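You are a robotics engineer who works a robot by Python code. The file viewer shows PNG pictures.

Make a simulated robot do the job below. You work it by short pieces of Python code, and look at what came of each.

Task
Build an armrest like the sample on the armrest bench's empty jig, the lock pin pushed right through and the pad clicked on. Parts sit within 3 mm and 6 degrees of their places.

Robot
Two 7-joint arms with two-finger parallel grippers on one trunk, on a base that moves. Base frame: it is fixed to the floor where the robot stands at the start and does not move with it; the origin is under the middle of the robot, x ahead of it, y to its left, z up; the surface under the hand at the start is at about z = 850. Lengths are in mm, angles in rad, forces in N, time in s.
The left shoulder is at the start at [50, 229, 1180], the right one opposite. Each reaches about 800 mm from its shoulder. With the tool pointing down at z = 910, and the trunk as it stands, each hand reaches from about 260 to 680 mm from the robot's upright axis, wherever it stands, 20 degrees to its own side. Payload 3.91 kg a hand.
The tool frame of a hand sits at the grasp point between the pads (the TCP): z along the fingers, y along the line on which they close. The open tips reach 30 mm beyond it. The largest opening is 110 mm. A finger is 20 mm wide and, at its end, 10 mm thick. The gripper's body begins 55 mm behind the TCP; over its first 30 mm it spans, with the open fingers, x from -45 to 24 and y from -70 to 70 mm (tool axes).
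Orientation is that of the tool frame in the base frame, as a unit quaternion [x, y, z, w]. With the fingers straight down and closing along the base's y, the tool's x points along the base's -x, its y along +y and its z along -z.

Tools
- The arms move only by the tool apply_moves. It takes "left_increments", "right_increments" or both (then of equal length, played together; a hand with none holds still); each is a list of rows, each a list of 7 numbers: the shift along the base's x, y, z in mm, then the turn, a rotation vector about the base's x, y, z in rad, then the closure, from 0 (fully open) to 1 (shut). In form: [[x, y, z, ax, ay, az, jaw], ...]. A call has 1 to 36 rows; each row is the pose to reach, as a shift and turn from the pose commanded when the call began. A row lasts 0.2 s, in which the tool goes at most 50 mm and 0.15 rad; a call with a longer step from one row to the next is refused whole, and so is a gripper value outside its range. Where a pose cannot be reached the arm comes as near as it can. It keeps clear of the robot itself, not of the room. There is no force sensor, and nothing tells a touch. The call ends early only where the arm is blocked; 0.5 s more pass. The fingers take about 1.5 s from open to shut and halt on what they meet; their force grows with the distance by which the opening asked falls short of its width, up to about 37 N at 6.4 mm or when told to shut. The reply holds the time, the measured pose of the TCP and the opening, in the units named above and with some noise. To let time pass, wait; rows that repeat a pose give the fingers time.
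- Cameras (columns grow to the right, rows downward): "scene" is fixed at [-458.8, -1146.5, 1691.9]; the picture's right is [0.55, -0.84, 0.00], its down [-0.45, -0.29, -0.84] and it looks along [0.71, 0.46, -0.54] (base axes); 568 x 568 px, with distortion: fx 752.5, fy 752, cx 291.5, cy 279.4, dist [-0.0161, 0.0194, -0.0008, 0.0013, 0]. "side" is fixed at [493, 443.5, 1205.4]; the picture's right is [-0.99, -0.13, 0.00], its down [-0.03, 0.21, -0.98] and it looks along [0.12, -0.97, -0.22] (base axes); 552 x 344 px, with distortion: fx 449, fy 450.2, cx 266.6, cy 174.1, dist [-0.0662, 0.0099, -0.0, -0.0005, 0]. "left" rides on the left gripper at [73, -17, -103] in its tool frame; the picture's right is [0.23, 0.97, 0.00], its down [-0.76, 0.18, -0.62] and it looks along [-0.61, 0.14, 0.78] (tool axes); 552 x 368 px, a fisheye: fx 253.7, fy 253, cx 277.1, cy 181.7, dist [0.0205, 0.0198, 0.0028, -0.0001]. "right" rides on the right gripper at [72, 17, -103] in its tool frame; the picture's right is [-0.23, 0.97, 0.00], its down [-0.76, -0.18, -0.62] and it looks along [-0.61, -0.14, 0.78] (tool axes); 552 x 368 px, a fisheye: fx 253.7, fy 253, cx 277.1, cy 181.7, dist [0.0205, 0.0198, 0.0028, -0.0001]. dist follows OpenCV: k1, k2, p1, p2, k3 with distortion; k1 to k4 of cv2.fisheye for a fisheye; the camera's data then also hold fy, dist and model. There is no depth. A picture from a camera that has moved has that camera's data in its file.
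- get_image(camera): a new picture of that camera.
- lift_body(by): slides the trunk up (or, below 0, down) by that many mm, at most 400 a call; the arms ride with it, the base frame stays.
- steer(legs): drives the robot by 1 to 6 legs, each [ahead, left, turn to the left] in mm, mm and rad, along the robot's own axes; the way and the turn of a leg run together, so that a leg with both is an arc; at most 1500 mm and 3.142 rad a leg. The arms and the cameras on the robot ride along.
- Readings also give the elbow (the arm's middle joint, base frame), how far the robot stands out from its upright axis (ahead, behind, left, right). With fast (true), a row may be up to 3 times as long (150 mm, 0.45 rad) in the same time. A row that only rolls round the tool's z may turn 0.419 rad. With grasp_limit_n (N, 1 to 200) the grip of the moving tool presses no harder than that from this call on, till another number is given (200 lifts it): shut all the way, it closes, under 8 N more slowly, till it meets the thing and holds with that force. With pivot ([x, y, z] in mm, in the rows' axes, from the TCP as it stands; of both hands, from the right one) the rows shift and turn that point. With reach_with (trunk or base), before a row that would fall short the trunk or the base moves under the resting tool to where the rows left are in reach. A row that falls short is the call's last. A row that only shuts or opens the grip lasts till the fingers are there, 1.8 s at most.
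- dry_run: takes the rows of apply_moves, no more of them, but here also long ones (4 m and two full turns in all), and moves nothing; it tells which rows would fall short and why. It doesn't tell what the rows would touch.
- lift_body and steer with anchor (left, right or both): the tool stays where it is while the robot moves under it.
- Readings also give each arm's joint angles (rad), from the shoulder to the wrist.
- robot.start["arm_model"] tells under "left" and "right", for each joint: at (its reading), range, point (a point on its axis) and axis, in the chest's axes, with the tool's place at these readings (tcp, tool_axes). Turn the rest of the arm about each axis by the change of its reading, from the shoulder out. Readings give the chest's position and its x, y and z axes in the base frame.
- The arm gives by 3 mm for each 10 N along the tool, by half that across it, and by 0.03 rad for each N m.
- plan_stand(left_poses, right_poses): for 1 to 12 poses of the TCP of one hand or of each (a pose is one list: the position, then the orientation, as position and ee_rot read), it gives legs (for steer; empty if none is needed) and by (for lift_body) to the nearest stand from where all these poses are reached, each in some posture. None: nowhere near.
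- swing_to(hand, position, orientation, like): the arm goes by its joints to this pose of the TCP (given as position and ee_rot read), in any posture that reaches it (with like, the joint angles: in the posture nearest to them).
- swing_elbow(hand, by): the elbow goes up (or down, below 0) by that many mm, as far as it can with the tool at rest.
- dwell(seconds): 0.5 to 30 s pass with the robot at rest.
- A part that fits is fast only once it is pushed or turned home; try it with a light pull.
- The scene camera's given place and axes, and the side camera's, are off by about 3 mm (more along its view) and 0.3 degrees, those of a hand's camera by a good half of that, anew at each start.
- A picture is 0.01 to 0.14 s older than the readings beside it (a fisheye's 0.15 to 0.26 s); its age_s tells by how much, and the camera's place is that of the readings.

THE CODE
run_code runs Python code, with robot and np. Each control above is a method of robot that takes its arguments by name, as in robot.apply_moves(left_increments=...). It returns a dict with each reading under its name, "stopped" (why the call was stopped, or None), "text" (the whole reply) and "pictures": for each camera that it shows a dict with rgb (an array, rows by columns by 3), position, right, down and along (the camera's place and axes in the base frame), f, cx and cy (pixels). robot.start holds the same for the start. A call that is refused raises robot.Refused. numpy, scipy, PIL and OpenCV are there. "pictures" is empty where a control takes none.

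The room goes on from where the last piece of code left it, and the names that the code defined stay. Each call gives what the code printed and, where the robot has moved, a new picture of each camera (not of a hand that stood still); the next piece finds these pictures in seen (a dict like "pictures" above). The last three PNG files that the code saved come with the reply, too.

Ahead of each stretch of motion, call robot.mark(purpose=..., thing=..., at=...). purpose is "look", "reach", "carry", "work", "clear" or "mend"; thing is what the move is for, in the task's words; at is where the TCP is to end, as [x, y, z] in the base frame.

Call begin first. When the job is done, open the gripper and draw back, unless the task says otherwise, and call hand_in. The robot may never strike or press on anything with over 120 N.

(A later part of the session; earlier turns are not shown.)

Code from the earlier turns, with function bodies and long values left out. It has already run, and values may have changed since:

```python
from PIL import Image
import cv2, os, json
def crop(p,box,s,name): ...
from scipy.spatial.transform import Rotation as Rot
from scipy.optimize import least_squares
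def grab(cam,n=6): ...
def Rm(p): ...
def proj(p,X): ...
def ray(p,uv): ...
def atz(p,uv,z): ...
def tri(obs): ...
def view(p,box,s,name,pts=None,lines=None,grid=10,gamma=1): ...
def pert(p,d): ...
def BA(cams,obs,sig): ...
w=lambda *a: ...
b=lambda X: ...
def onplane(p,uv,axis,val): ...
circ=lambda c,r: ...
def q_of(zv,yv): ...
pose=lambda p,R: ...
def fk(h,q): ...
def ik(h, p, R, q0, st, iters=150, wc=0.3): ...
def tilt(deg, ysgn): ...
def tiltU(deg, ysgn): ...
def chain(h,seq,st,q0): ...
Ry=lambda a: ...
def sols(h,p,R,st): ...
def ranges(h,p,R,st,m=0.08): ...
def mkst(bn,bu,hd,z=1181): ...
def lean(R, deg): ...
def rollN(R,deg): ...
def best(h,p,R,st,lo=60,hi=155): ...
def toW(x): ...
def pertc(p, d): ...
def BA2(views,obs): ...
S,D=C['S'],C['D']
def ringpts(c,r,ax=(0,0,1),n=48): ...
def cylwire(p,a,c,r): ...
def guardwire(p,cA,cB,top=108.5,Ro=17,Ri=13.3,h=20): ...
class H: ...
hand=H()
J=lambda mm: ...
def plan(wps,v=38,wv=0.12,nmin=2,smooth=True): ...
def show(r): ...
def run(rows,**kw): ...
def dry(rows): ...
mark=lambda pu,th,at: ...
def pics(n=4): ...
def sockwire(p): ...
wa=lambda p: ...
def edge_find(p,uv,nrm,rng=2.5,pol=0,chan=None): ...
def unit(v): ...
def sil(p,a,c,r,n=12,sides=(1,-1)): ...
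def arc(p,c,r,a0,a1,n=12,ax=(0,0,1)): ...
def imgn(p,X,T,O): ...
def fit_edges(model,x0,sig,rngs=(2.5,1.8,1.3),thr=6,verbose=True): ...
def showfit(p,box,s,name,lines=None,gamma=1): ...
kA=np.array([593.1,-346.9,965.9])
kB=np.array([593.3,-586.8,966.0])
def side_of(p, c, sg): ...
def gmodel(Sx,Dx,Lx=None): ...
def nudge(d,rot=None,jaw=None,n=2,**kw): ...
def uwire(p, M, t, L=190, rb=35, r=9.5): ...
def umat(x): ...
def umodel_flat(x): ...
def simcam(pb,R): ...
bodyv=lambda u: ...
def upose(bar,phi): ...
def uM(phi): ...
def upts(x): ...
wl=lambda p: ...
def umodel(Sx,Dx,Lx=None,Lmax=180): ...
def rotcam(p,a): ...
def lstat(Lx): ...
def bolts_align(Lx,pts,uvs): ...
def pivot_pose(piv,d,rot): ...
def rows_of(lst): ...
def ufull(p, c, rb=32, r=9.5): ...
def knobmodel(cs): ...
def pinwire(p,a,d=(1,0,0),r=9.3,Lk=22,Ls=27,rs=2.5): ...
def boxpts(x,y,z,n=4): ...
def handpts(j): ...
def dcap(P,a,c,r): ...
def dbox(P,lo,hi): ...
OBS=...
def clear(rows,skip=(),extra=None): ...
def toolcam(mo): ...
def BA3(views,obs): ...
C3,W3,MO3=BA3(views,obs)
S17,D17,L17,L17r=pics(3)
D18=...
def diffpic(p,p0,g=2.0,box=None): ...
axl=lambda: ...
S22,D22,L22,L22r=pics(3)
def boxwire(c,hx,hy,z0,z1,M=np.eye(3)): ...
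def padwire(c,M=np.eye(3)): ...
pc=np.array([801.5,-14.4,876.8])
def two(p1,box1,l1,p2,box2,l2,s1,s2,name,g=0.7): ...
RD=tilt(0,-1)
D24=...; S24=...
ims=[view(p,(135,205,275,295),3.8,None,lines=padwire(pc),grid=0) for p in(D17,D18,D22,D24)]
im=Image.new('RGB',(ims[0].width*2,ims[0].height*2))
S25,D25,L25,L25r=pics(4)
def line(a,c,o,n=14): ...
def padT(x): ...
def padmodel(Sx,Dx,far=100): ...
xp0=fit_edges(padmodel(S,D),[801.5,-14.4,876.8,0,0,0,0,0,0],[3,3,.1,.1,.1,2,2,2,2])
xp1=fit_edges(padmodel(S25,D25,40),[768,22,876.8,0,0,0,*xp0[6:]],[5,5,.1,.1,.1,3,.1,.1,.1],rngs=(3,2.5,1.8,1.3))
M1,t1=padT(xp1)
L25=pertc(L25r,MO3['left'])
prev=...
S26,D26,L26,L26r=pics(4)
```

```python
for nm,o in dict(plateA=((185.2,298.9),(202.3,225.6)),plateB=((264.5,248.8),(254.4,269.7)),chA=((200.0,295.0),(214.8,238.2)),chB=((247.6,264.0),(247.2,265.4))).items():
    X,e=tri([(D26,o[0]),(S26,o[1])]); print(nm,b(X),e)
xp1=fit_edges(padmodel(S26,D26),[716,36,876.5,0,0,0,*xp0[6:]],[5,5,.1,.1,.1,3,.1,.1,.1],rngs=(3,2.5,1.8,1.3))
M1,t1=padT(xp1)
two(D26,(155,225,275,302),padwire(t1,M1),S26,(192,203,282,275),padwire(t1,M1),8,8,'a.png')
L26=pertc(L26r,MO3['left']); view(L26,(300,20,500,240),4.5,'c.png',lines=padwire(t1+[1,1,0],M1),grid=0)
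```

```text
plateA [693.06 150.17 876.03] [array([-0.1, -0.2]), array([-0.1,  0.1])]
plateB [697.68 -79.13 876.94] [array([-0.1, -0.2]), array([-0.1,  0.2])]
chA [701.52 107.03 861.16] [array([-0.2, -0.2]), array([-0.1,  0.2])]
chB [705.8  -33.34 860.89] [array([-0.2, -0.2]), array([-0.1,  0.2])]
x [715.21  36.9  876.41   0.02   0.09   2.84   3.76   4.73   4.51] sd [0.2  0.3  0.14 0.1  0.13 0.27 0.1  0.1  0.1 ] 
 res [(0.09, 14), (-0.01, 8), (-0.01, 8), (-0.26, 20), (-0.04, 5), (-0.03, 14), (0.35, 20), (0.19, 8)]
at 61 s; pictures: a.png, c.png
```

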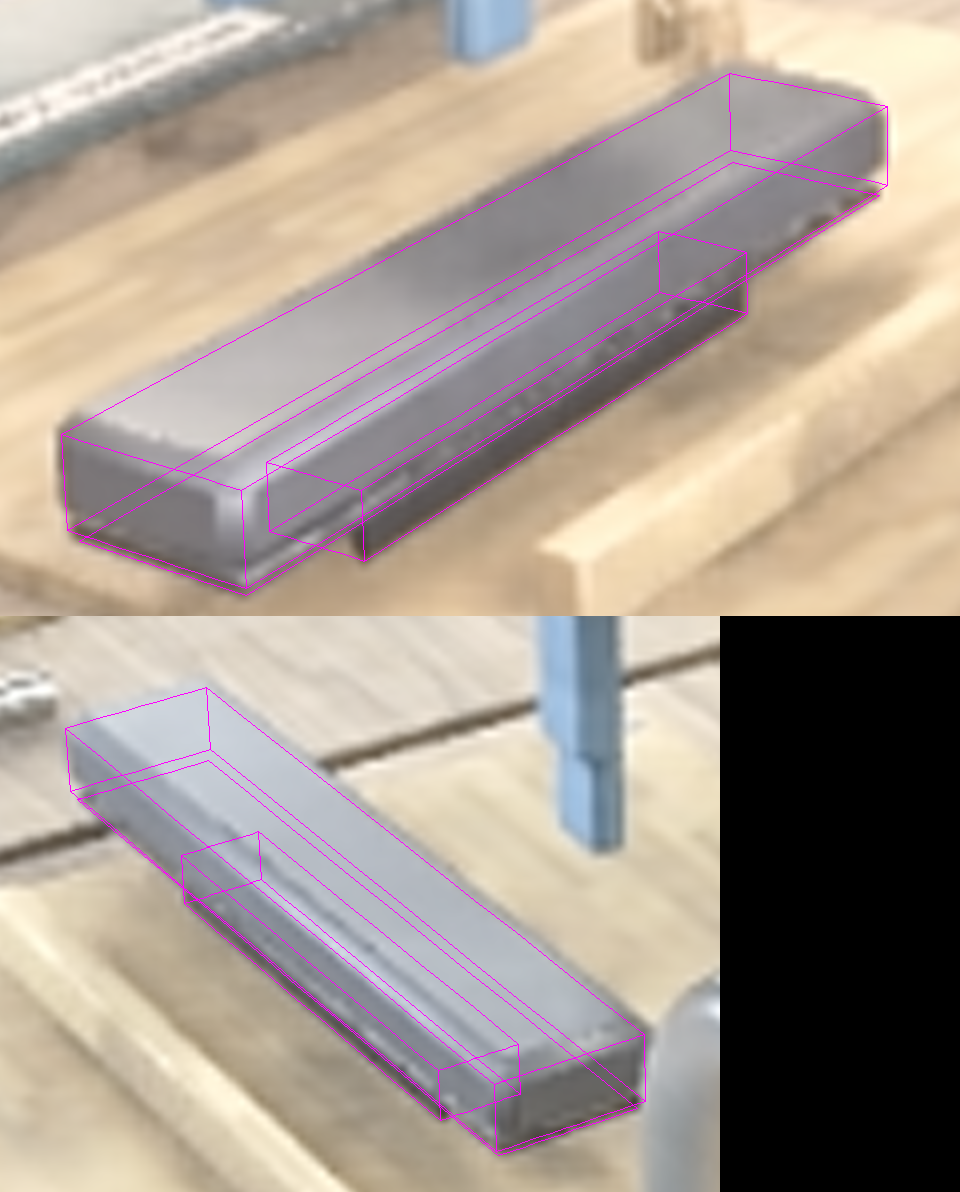

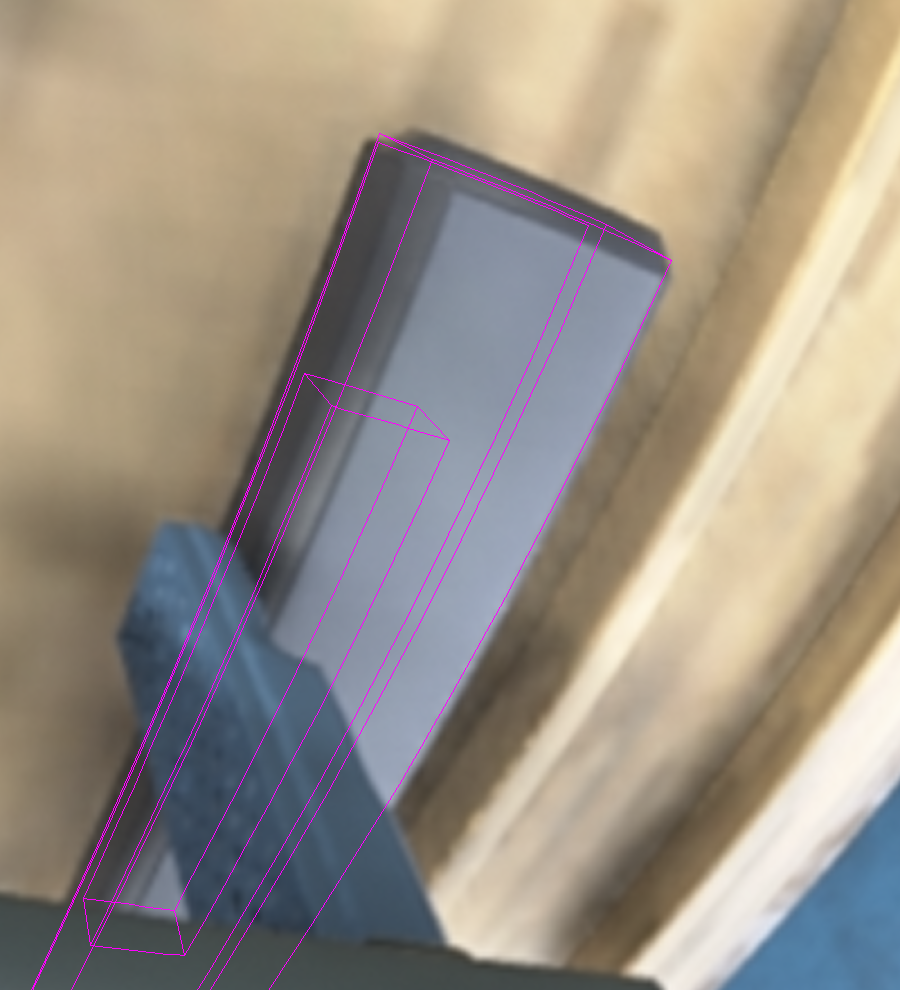

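```python
RD1=Rot.from_rotvec([0,0,np.radians(1.35)])*RD; dpk=np.array([716.3,36.3,905.]); dpre=dpk+[0,0,42]
OBS['pad']=lambda P:dbox(P,(693,-80,876),(739,152,903))
way4=[(dpk+[0,-3,50],RD1,None),((680,-210,1135),RD,None),((605,-425,1168),RD,None),((593.2,-466.8,1162),RD,None),((593.2,-466.8,1120),RD,None)]
dry(rows_of([(dpre,RD1,None),(dpk,RD1,None)]+way4))
rows=plan([(dpre,RD1,J(68))],v=36); clear(rows); d=robot.dry_run(left_increments=rows.tolist()); print(d['text'])
if 'every row' in d['text']:
    mark('reach','pad',dpre); r=run(rows)
    S27,D27,L27,L27r=pics(3); L27=pertc(L27r,MO3['left'])
    view(L27,(160,0,400,240),3.5,'c.png',lines=padwire(t1+[1.5,0,0],M1),grid=0)
    view(D27,(155,205,285,302),7,'a.png',lines=padwire(t1,M1),grid=0)
```

```text
7 rows: every row is in reach
clearances {'table': (57.0, 3), 'pad': (14.4, 2), 'slats': (40.8, 3)}
every row is in reach
t 62.2 stopped None | tcp [715.06  35.73 947.7 ] cmd [716.3  36.3 947. ] err [-1.24 -0.57  0.7 ] roterr(deg) [ 0.26 -0.02  0.04] open 67.4
   q [1.367, 1.639, -1.513, 1.641, -1.573, 1.426, -1.154] elbow [ 431.05  130.65 1182.6 ] chest z 1180.2
at 62 s; pictures: scene, left, side, c.png, a.png
```

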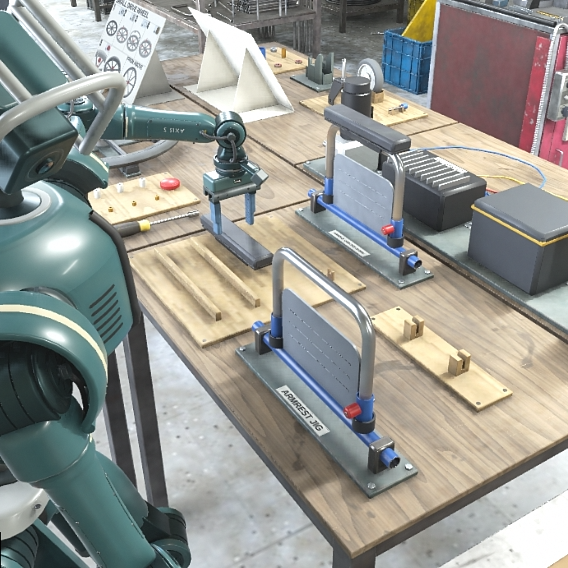

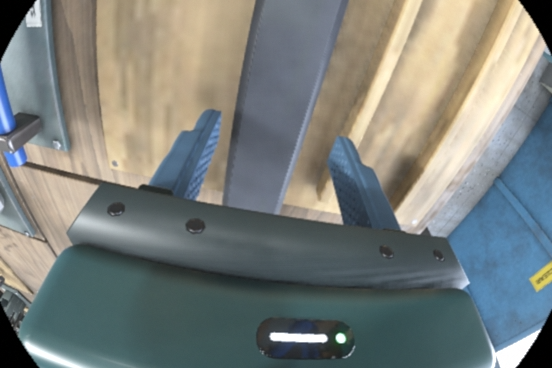

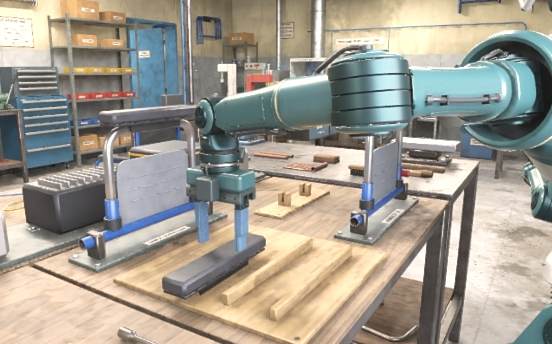

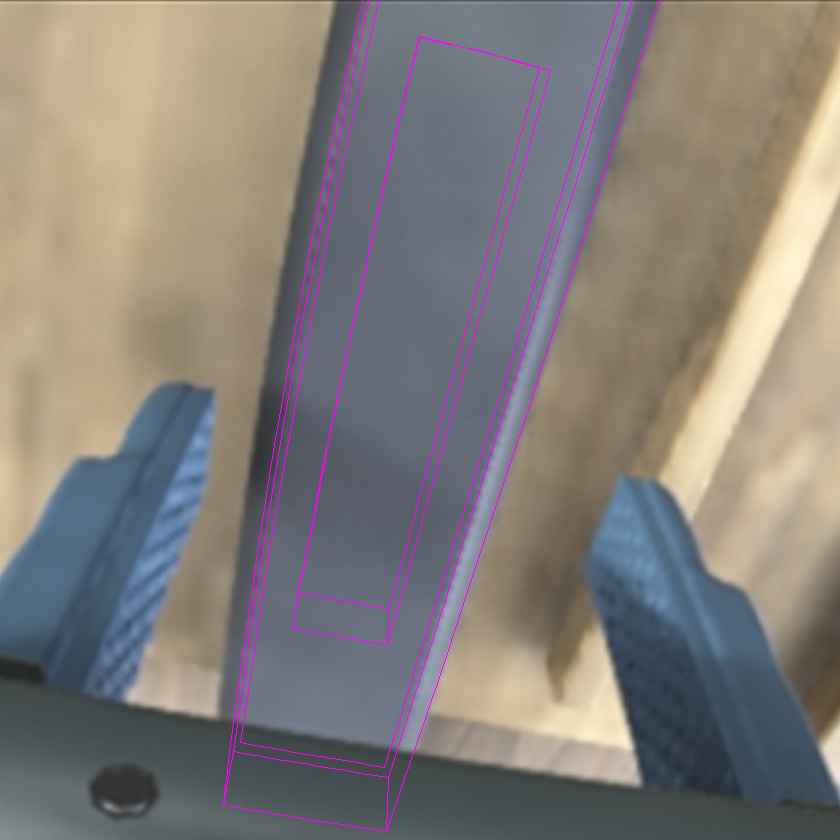

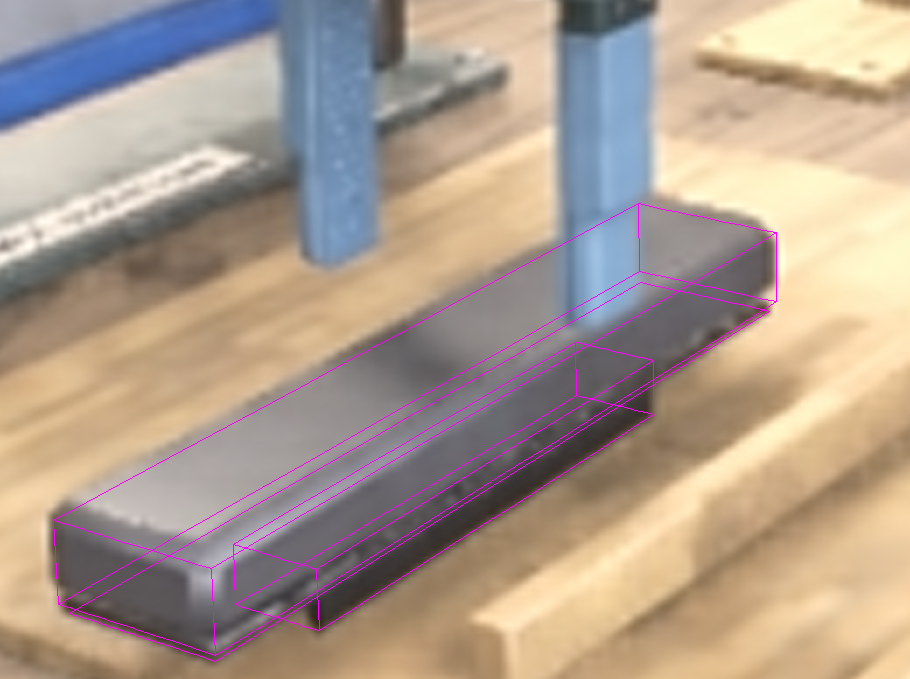

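```python
dpk=np.array([718.2,36.6,904.5]); mark('reach','pad',dpk)
rows=plan([(dpk,None,J(62))],v=20); rows=np.r_[rows,[np.r_[rows[-1,:6],1.0]]]
r=run(rows)
S28,D28,L28,L28r=pics(3)
view(D28,(155,205,285,302),7,'a.png',lines=padwire(t1,M1),grid=0)
view(S28,(192,190,282,275),9,'b.png',lines=padwire(t1,M1),grid=0)
```

```text
t 64.4 stopped None | tcp [717.08  35.89 904.8 ] cmd [718.2  36.6 904.5] err [-1.12 -0.71  0.3 ] roterr(deg) [-0.04  0.16 -0.12] open 49.6
   q [1.29, 1.6, -1.569, 1.592, -1.569, 1.292, -1.166] elbow [ 443.91  126.9  1179.1 ] chest z 1180.2
at 64 s; pictures: scene, left, side, a.png, b.png
```

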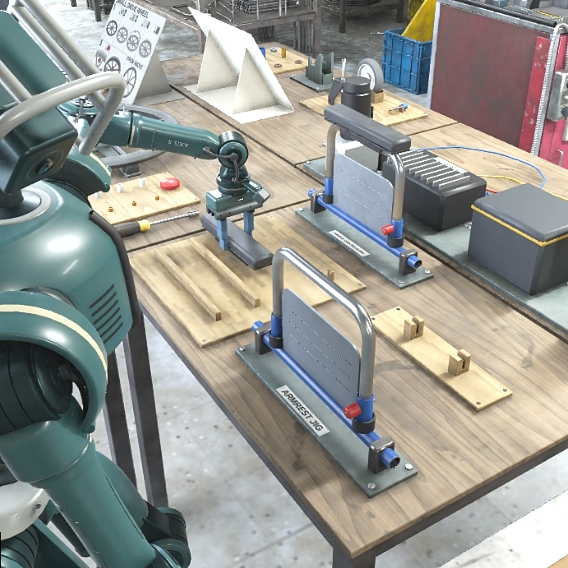

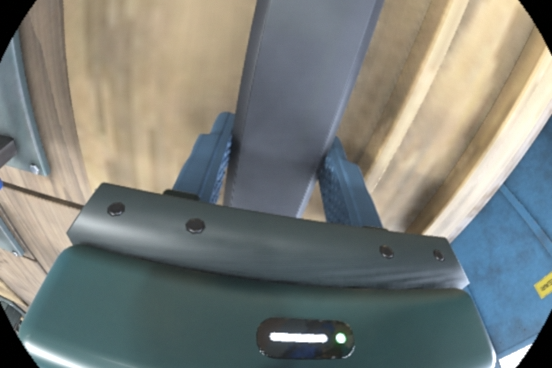

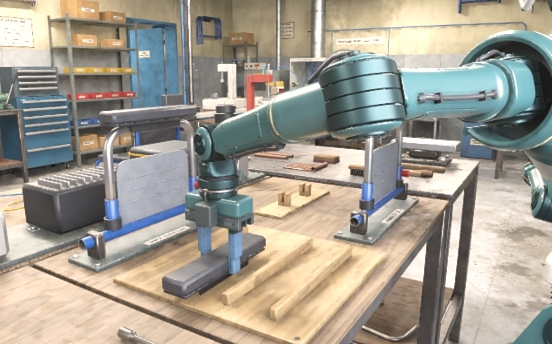

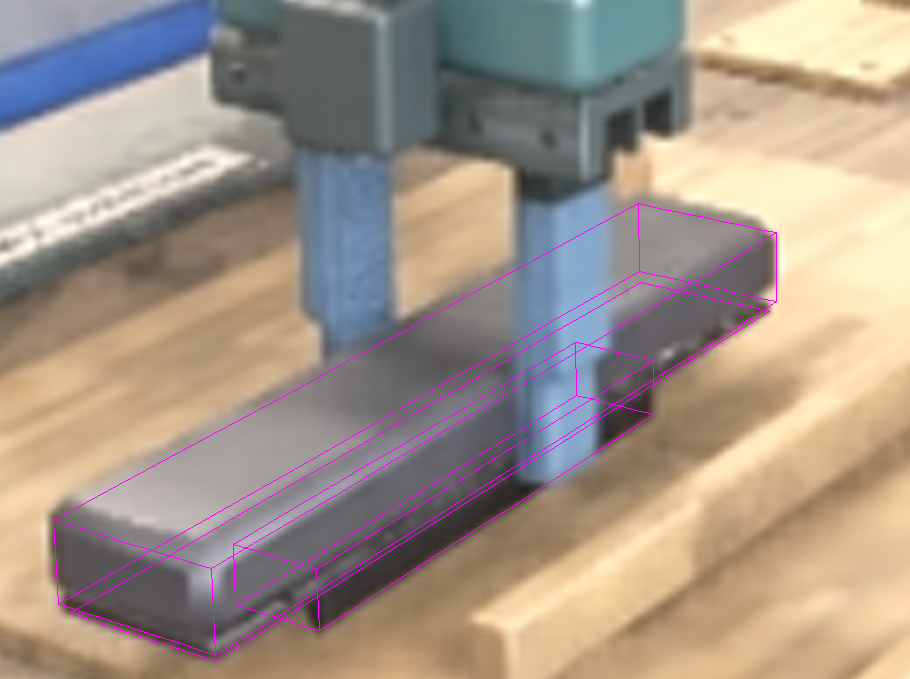

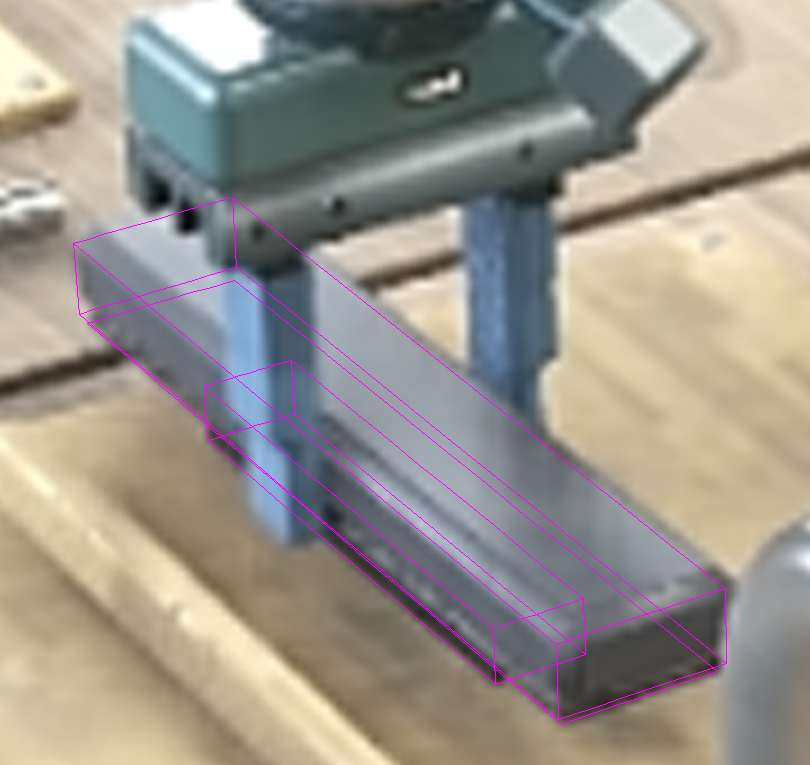

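```python
padpts=boxpts((-25,25),(-117,117),(-28,-1),7); padpts=np.r_[padpts,boxpts((-14,14),(-70,70),(-43.6,-28),6)]
padtool=RD.inv().apply(w(padpts))
dh=np.array([593.6,-466.6,1154.])
way4=[(dpk+[0,-3,55],RD1,None),((690,-170,1140),RD,None),((612,-400,1176),RD,None),((594.5,-462,1168),RD,None),(dh,RD,None)]
rows=plan(way4,v=42); clear(rows,skip=('pad',),extra=padtool); d=robot.dry_run(left_increments=rows.tolist()); print(d['text'])
if 'every row' in d['text']:
    mark('carry','pad',dh); r=run(rows); show(robot.dwell(seconds=0.5))
    S29,D29,L29,L29r=pics(4)
    def padwire(c,M=np.eye(3)): return boxwire(c,23,115,0,0,M)+boxwire(c,25,117,3,24,M)+boxwire(c,14,70,-15.3,0,M)
    pe=np.array([593.2,-466.8,1154-28.3]); wl2=lambda p: padwire(pe)+ufull(p,np.array([593.2,-466.8,1097]))
    view(S29,(255,200,400,350),7,'a.png',lines=wl2(S29),grid=0)
    view(D29,(355,80,425,145),15,'b.png',lines=wl2(D29),grid=0,gamma=0.8)
```

```text
clearances {'table': (12.8, 0), 'slats': (37.3, 0), 'legA': (29.1, 16), 'bar': (4.1, 16), 'legB': (29.1, 16)}
every row is in reach
t 68.3 stopped None | tcp [ 593.07 -464.36 1152.8 ] cmd [ 593.6 -466.6 1154. ] err [-0.53  2.24 -1.2 ] roterr(deg) [-0.38 -0.17  0.05] open 49.6
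   q [1.974, 0.393, -1.562, 1.646, -1.187, 1.7, 0.099] elbow [ 604.47 -166.95 1295.8 ] chest z 1180.0
t 68.8 stopped None | tcp [ 593.08 -464.14 1152.9 ] cmd [ 593.6 -466.6 1154. ] err [-0.52  2.46 -1.1 ] roterr(deg) [-0.22 -0.13  0.05] open 49.6
   q [1.974, 0.394, -1.562, 1.646, -1.187, 1.7, 0.098] elbow [ 604.47 -166.95 1295.8 ] chest z 1180.0
at 69 s; pictures: scene, left, side, a.png, b.png
```

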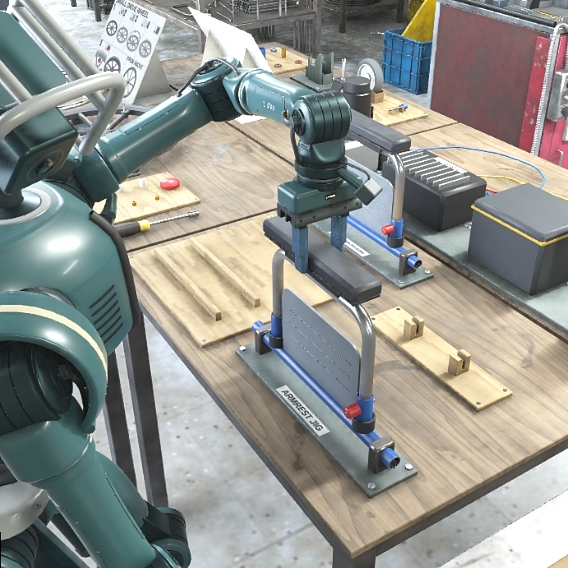

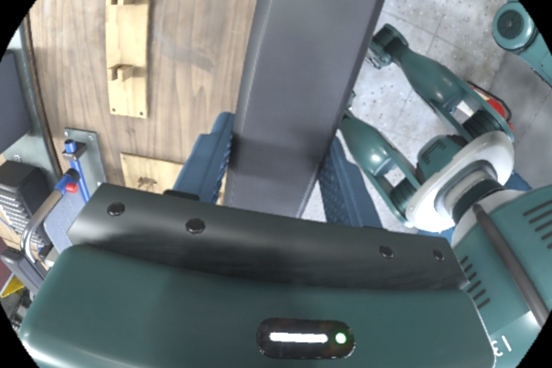

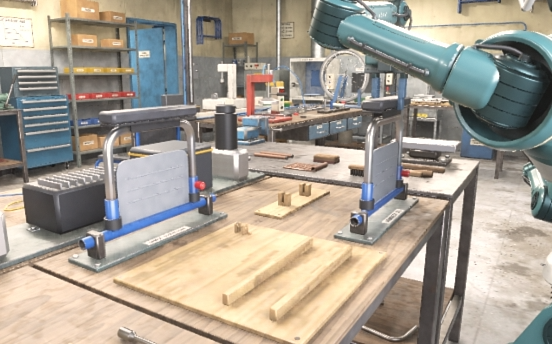

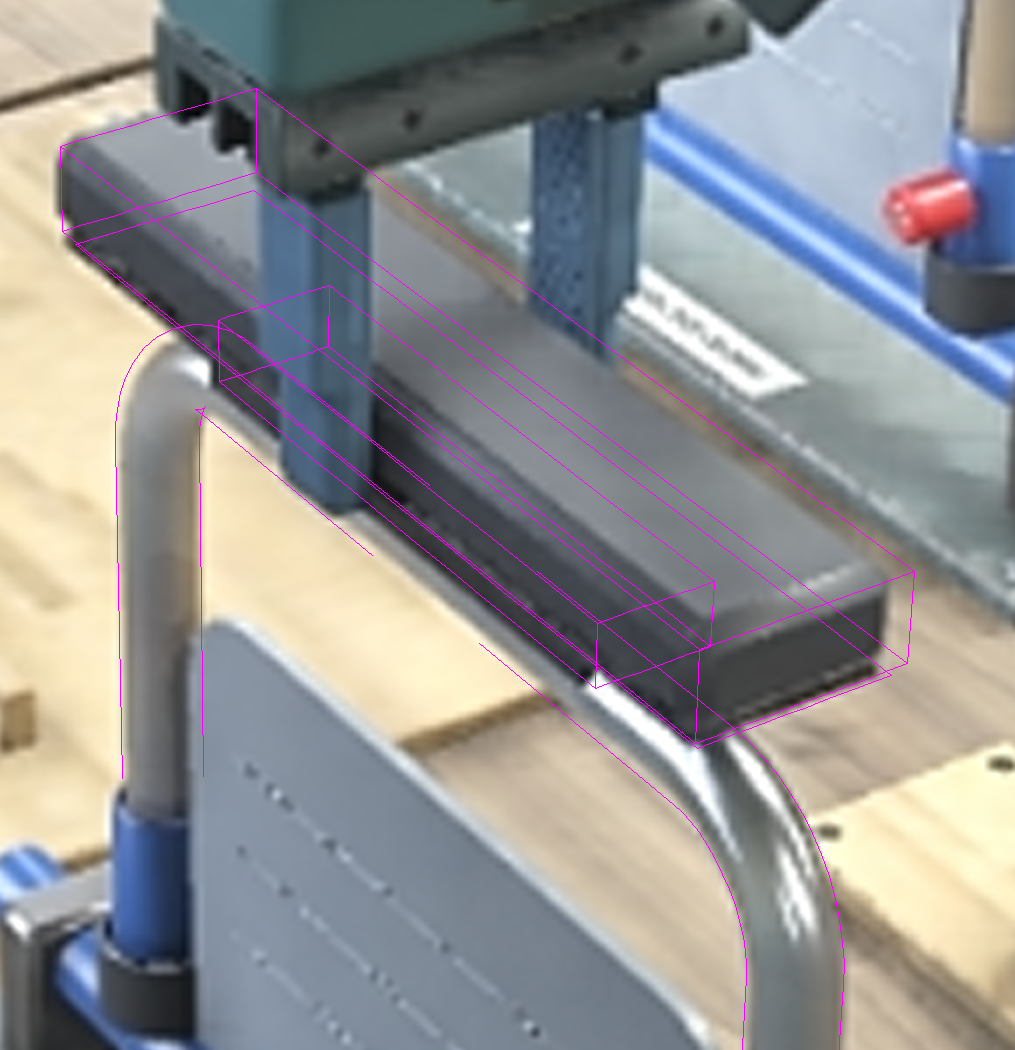

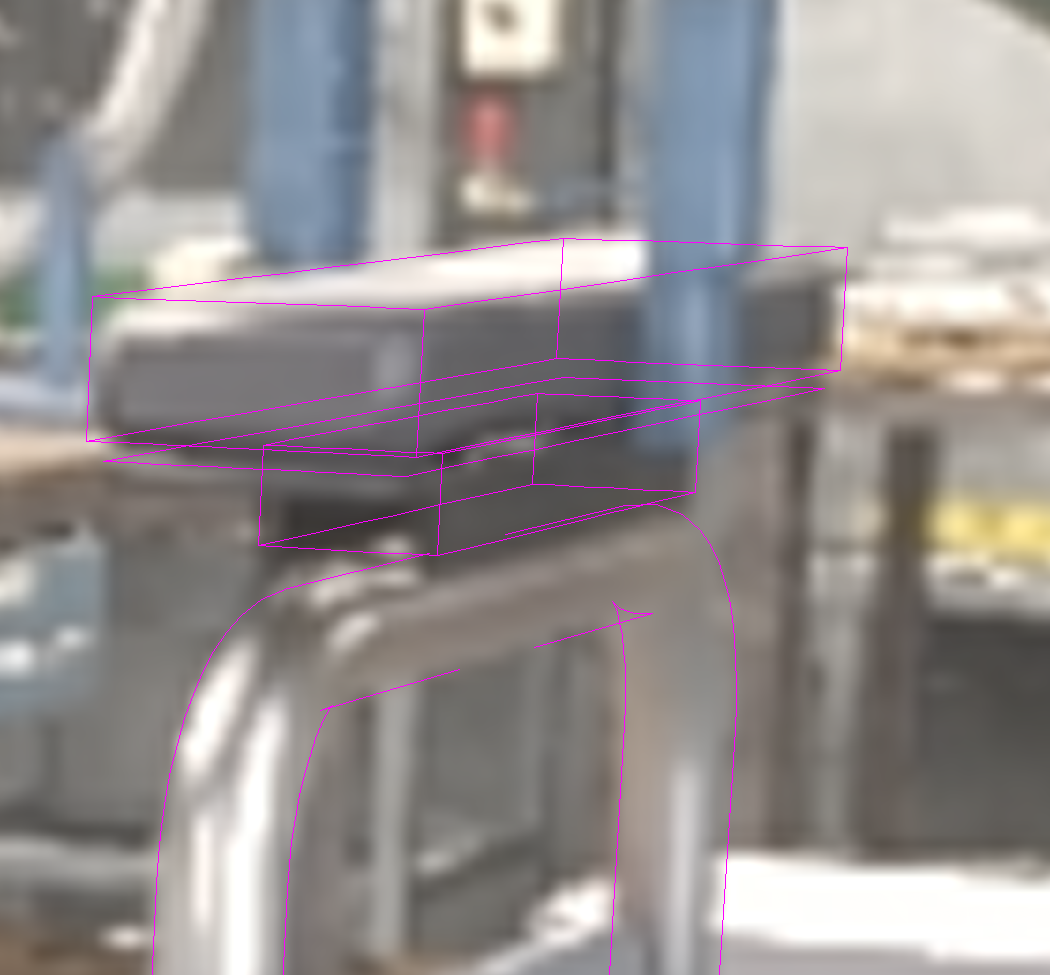

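```python
def padwire(c,M=np.eye(3)): return boxwire(c,21.3,115,0,0,M)+boxwire(c,12.7,70,-15.3,-15.3,M)
def cornerfit(lst,x0,sig):
    def f(x):
        M,t=padT(x); r=[]
        for p,v,uv in lst: r+=list((proj(p,w(M@np.array(v,float)+t))[0]-uv)/0.35)
        return np.r_[r,(x-np.array(x0))/np.array(sig)]
    s=least_squares(f,np.array(x0,float)); print(s.x,'sd',np.sqrt(np.diag(np.linalg.inv(s.jac.T@s.jac))),'\n   res',np.round(s.fun[:-6]*0.35,1)); return s.x
nA,nB,fA,fB,cA_,cB_=(-21.3,115,0),(-21.3,-115,0),(21.3,115,0),(21.3,-115,0),(-12.7,70,-15.3),(-12.7,-70,-15.3)
sg=[9,9,9,2,.3,2]
x=cornerfit([(D,nA,(166.2,273.0)),(S,nA,(246.8,224.0)),(D,nB,(244.0,232.9)),(S,nB,(301.8,269.4)),(D,fA,(147.9,266.3)),(S,fB,(319.7,263.0)),(D,cA_,(181.0,270.6)),(S,cA_,(260.2,237.1)),(D,cB_,(227.9,245.7)),(S,cB_,(293.5,264.9))],[801.5,-14.4,876.8,0,0,0],sg)
xs_=cornerfit([(S,nA,(325,118.6)),(S,nB,(392.3,153.0)),(S,fB,(409.6,149.9)),(D,nA,(116.5,126.6)),(D,nB,(195.2,115.9)),(D,cA_,(130.6,132.4)),(D,cB_,(179.8,124.6))],[972,-68.4,1109.5,0,0,0],sg)
xc=cornerfit([(S29,nB,(353.4,306.1)),(S29,fB,(379.6,295.6)),(S29,cA_,(285.1,254.4)),(S29,cB_,(337.7,297.4)),(D29,nA,(381.0,112.7)),(D29,fA,(361.9,111.7)),(D29,cA_,(383.1,118.2)),(D29,cB_,(400.4,113.2))],[593,-465,1124,0,0,0],sg)
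Mc,tc_=padT(xc)
xb=fit_edges(lambda x:[(p,sil(p,np.r_[x[0]+x[2],x[1]+s_*120,1050],np.r_[x[0]+x[2],x[1]+s_*120,985 if (p is S29 and s_<0 and sd==side_of(p,kB,1)) or (sd==side_of(p,kA,-1) and p is S29 and s_>0) or (p is D29 and s_>0 and sd==side_of(p,kA,1)) else 1037],x[3],14,(sd,)),0,None) for p in(S29,D29) for s_ in(1,-1) for sd in(1,-1)],[593.2,-466.8,0,9.2],[3,3,.01,.3],thr=4)
view(S29,(255,200,400,330),7.5,'a.png',lines=padwire(tc_,Mc),grid=0,gamma=0.7)
view(D29,(355,90,425,135),15,'b.png',lines=padwire(tc_,Mc),grid=0,gamma=0.6)
```

```text
[802.01 -14.42 877.16  -0.06  -0.24   0.15] sd [0.29 0.33 0.27 0.31 0.22 0.34] 
   res [-0.1 -0.4 -0.1  0.3 -0.2  0.   0.  -0.1  0.3  0.3 -0.6  0.3 -0.2 -0.4  0.   0.2 -0.1 -0.1  0.2 -0.1]
[ 972.6   -69.43 1108.66   -1.16    0.29    0.88] sd [0.38 0.42 0.33 0.32 0.25 0.43] 
   res [-0.4  0.9  0.2  1.1 -0.1 -0.2 -1.1 -0.1  0.1 -0.3  0.6 -0.8 -0.3 -0.5]
[ 592.35 -463.23 1123.68   -0.78   -0.09    0.37] sd [0.29 0.53 0.33 0.34 0.21 0.37] 
   res [-0.1 -0.4 -0.7  0.3 -0.2  0.2  0.9  0.2 -0.2  0.   0.1 -0.  -0.1 -0.4 -0.2 -0.1]
x [ 594.35 -465.86    0.      8.76] sd [0.15 0.24 0.01 0.08] 
 res [(0.29, 14), (-0.15, 14), (0.02, 13), (0.61, 14), (-0.47, 13), (-0.93, 14), (-0.05, 12), (-0.52, 13)]
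at 69 s; pictures: a.png, b.png
```

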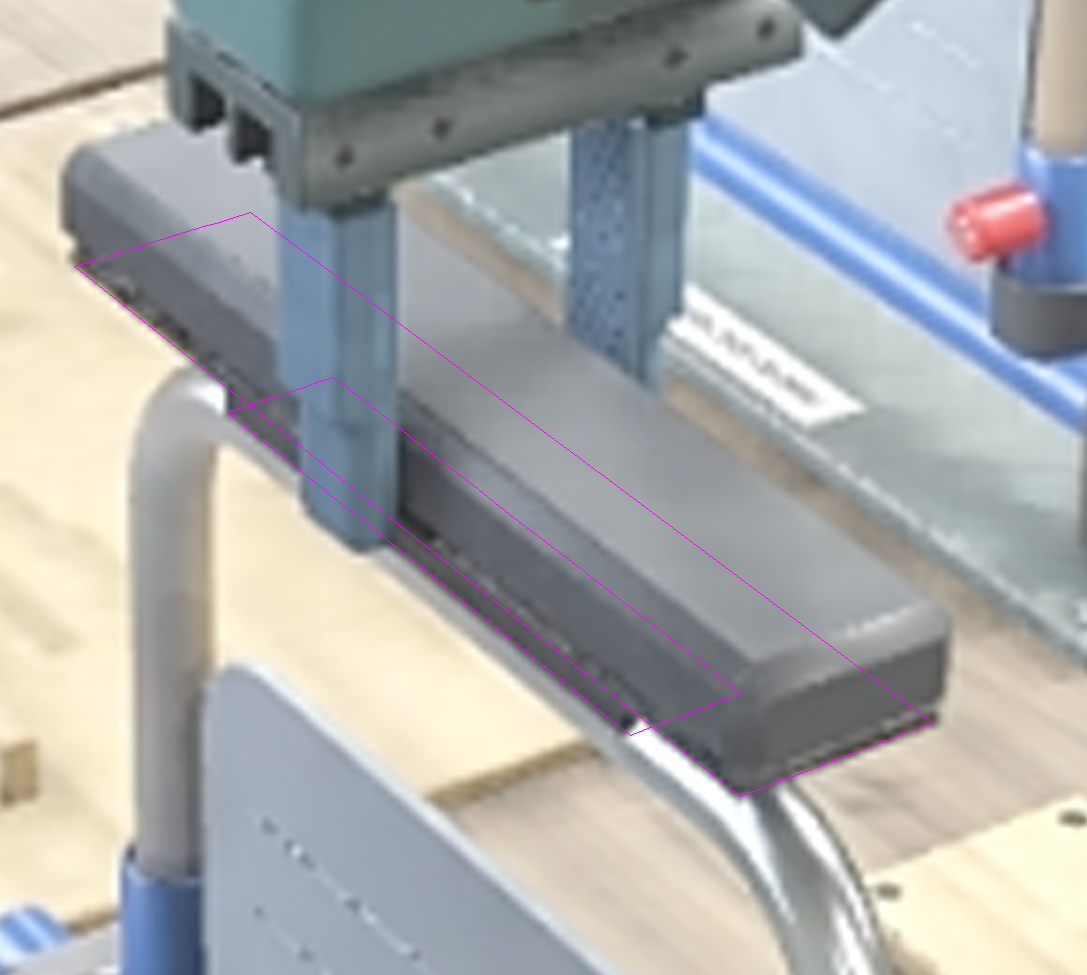

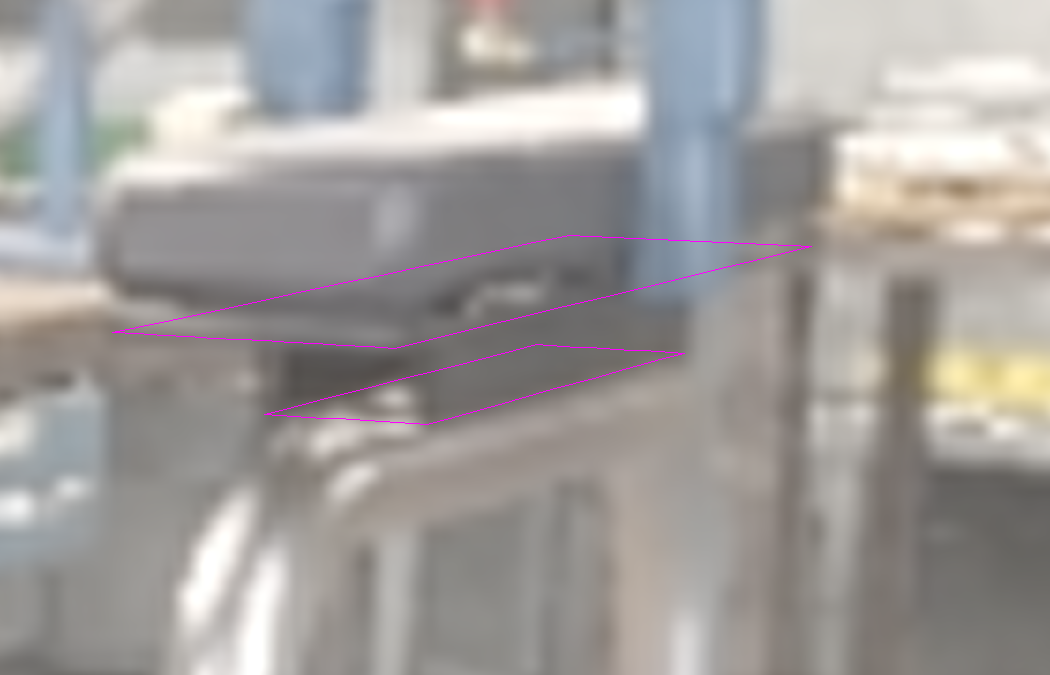

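```python
a1=pivot_pose(tc_,[1.0,-3.6,-1.0],[0.3,0.1,-0.15]); lst=[a1]+[(a1[0]+[0,0,-d_],a1[1],None) for d_ in(3,8,12,15)]
mark('work','pad',lst[-1][0]); r=run(rows_of(lst)); show(robot.dwell(seconds=0.5))
S30,D30,L30,L30r=pics(4)
pt=np.array([593.4,-466.9,1109])
view(S30,(255,200,400,330),7.5,'a.png',lines=padwire(pt),grid=0,gamma=0.7)
view(D30,(355,95,425,140),15,'b.png',lines=padwire(pt),grid=0,gamma=0.6)
```

```text
t 70.2 stopped None | tcp [ 594.95 -471.76 1138.6 ] cmd [ 594.64 -470.36 1137.98] err [ 0.3  -1.39  0.62] roterr(deg) [0.18 0.   0.2 ] open 49.6
   q [1.95, 0.375, -1.578, 1.632, -1.208, 1.686, 0.094] elbow [ 603.86 -175.16 1288.2 ] chest z 1180.0
t 70.7 stopped None | tcp [ 594.95 -471.76 1138.5 ] cmd [ 594.64 -470.36 1137.98] err [ 0.3  -1.39  0.52] roterr(deg) [0.18 0.   0.2 ] open 49.6
   q [1.95, 0.375, -1.578, 1.632, -1.208, 1.686, 0.094] elbow [ 605.48 -174.85 1288.9 ] chest z 1180.0
at 71 s; pictures: scene, left, side, a.png, b.png
```

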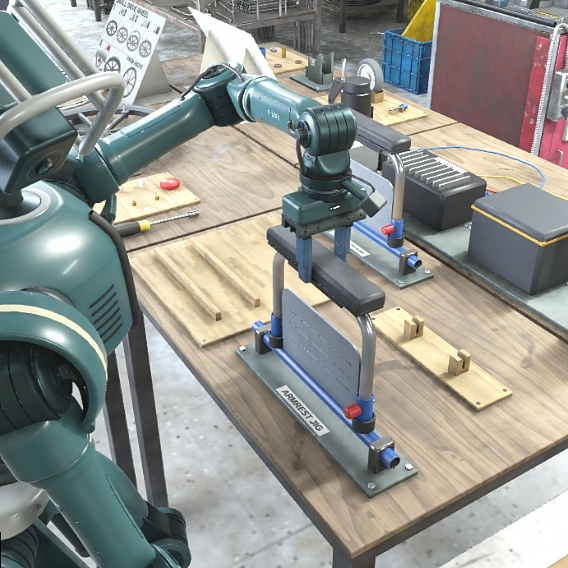

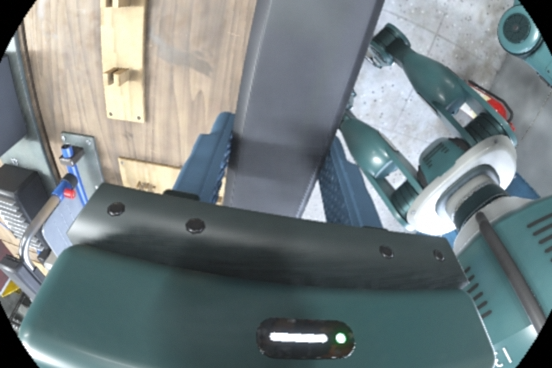

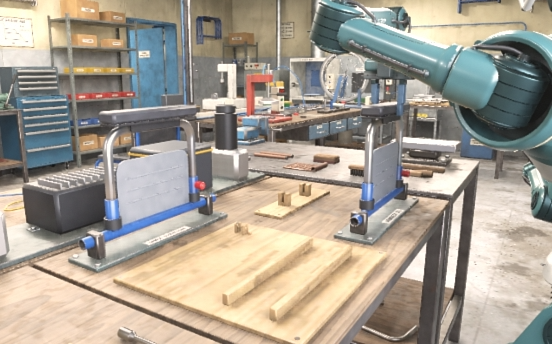

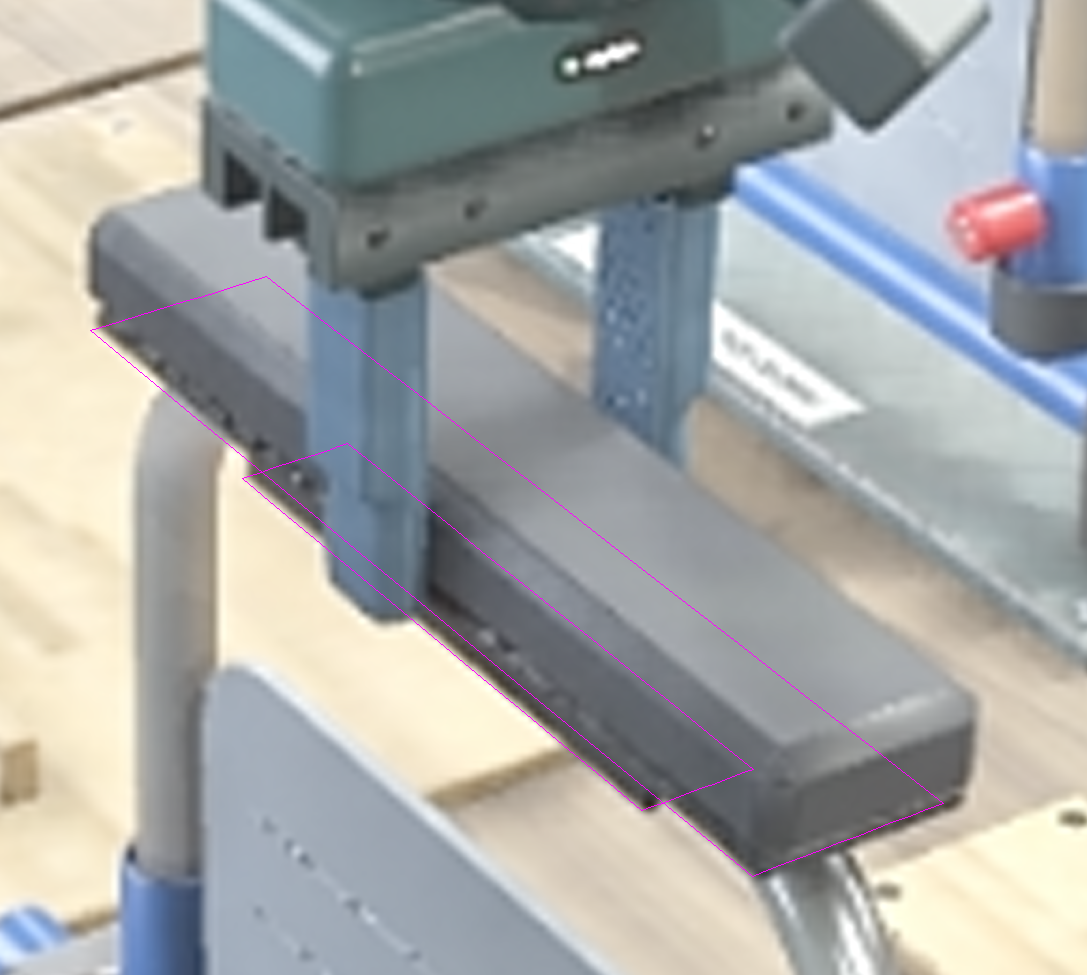

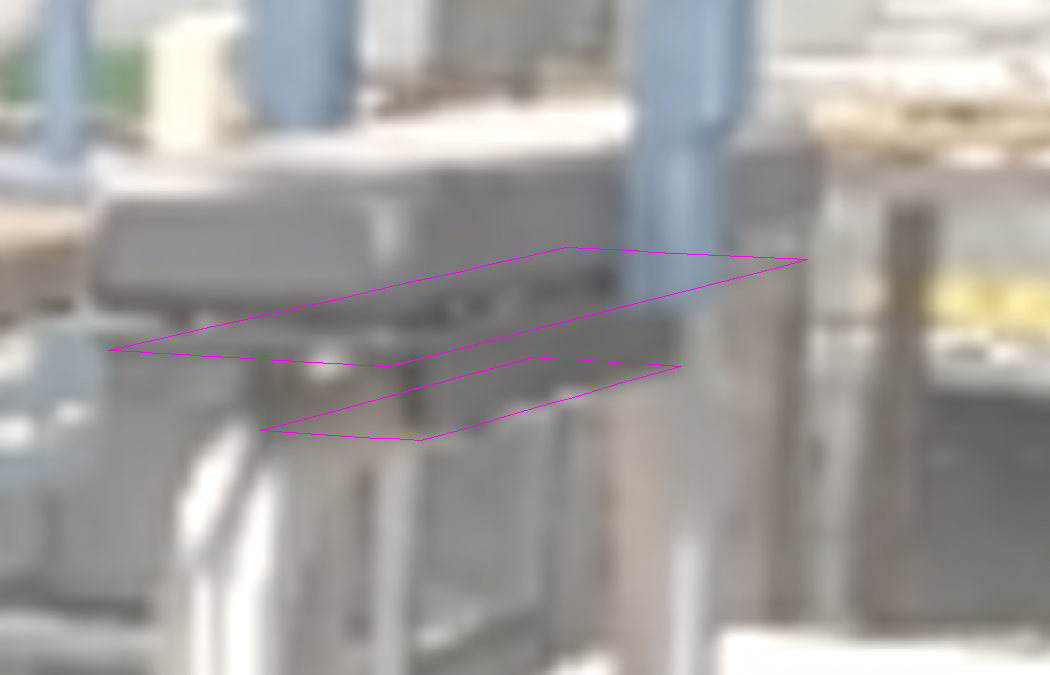

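```python
def track(p0,p1,c,hw,guess):
    g=lambda p: p['rgb'].astype(np.float32)
    t=cv2.getRectSubPix(g(p0),(2*hw[0]+1,2*hw[1]+1),tuple(map(float,c)))
    def f(d):
        a=cv2.getRectSubPix(g(p1),(2*hw[0]+1,2*hw[1]+1),(float(c[0]+d[0]),float(c[1]+d[1]))); k=(a*t).sum()/(a*a).sum(); return (a*k-t).ravel()
    s=least_squares(f,guess,diff_step=None,jac=lambda d:np.array([(f(d+0.1*e)-f(d-0.1*e))/0.2 for e in np.eye(2)]).T,loss='soft_l1',f_scale=5); return np.array(c)+s.x
feats=[(S29,S30,(tc_+[0,-112,15]),(10,7),(3.5,10)),(S29,S30,(tc_+[-15,105,15]),(5,6),(3.5,9)),(S29,S30,(tc_+[-30,0,25]),(5,9),(3.5,9.5)),(D29,D30,(tc_+[-10,115,15]),(7,4),(-0.8,5.8)),(D29,D30,(tc_+[-30,0,15]),(3,6),(-0.8,5.3))]
M_=[]
for p0_,p1_,X,hw,gs in feats:
    c=proj(p0_,w(X))[0]; m=track(p0_,p1_,c,hw,np.array(gs,float)); M_.append((p1_,X,m)); print(m-c)
s=least_squares(lambda d:np.concatenate([proj(p,w(X+d))[0]-m for p,X,m in M_]),[0,0,-14.]); print('shift',s.x,'res',s.fun,'-> pad centre',tc_+s.x)
xc2=cornerfit([(S30,nA,(267.9,242.5)),(S30,nB,(356.2,316.4)),(S30,fB,(382.8,306.2)),(S30,cA_,(287.9,262.8)),(S30,cB_,(341.5,307.6)),(D30,fA,(361.5,117.7)),(D30,cA_,(382.2,123.3)),(D30,cB_,(399.5,119.1))],[593,-467,1110,0,0,0],sg)
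print(b(L30r['position']-L29r['position']))
```

```text
[ 3.34 11.18]
[3.17 8.49]
[3.48 9.57]
[-0.43  5.81]
[-0.93  5.75]
shift [  2.12  -5.81 -13.77] res [ 0.07 -0.97  0.13  0.63 -0.01  0.19  0.05  0.37  0.38 -0.06] -> pad centre [ 594.47 -469.04 1109.91]
[ 595.16 -467.88 1109.62    0.68    0.1     0.38] sd [0.31 0.47 0.34 0.31 0.21 0.31] 
   res [-0.1  0.4  0.4 -0.1 -0.8  0.4  0.1 -0.1  0.2 -0.2 -0.2 -0.4 -0.   0.1 -0.2 -0.3]
[  3.13  -7.26 -14.1 ]
at 71 s; pictures: none, as the robot has not moved
```

```python
p0=b(hand.p); q0=p0+[-0.7,1.6,0]; mark('work','pad',q0+[0,0,-8])
r=run(rows_of([(q0+[0,0,0.5],None,None),(q0+[0,0,-1],None,None),(q0+[0,0,-4.5],None,None),(q0+[0,0,-8],None,None),(q0+[0,0,-8],None,None)]))
S31,D31,L31,L31r=pics(4)
def shift_between(Sa,Sb,Da,Db,c0):
    M_=[]
    for p0_,p1_,X,hw in[(Sa,Sb,c0+[0,-112,15],(10,7)),(Sa,Sb,c0+[-15,105,15],(5,6)),(Da,Db,c0+[-10,115,15],(7,4)),(Sa,Sb,c0+[-30,0,25],(5,9)),(Da,Db,c0+[-30,0,15],(3,6))]:
        c=proj(p0_,w(X))[0]; m=track(p0_,p1_,c,hw,np.zeros(2)); M_.append((p1_,X,m)); print(m-c,end=' ')
    s=least_squares(lambda d:np.concatenate([proj(p,w(X+d))[0]-m for p,X,m in M_[:3]]),[0,0,0.]); print('\npad shift',s.x); return s.x
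c30=np.array([594.8,-468.5,1109.8]); d31=shift_between(S30,S31,D30,D31,c30)
view(S31,(255,200,400,330),7.5,'a.png',lines=padwire(pt),grid=0,gamma=0.7)
view(D31,(355,95,425,140),15,'b.png',lines=padwire(pt),grid=0,gamma=0.6)
```

```text
t 71.7 stopped None | tcp [ 594.82 -468.62 1137.  ] cmd [ 593.94 -468.76 1129.98] err [0.88 0.14 7.02] roterr(deg) [-0.36 -0.2   0.14] open 49.6
   q [1.946, 0.384, -1.576, 1.651, -1.215, 1.677, 0.103] elbow [ 604.88 -172.6  1287.5 ] chest z 1179.9
[-1.37 -0.07] [-1.25  1.16] [0.28 1.04] [-0.77  1.19] [0.44 0.85] 
pad shift [-0.92  2.   -1.71]
at 72 s; pictures: scene, side, a.png, b.png
```

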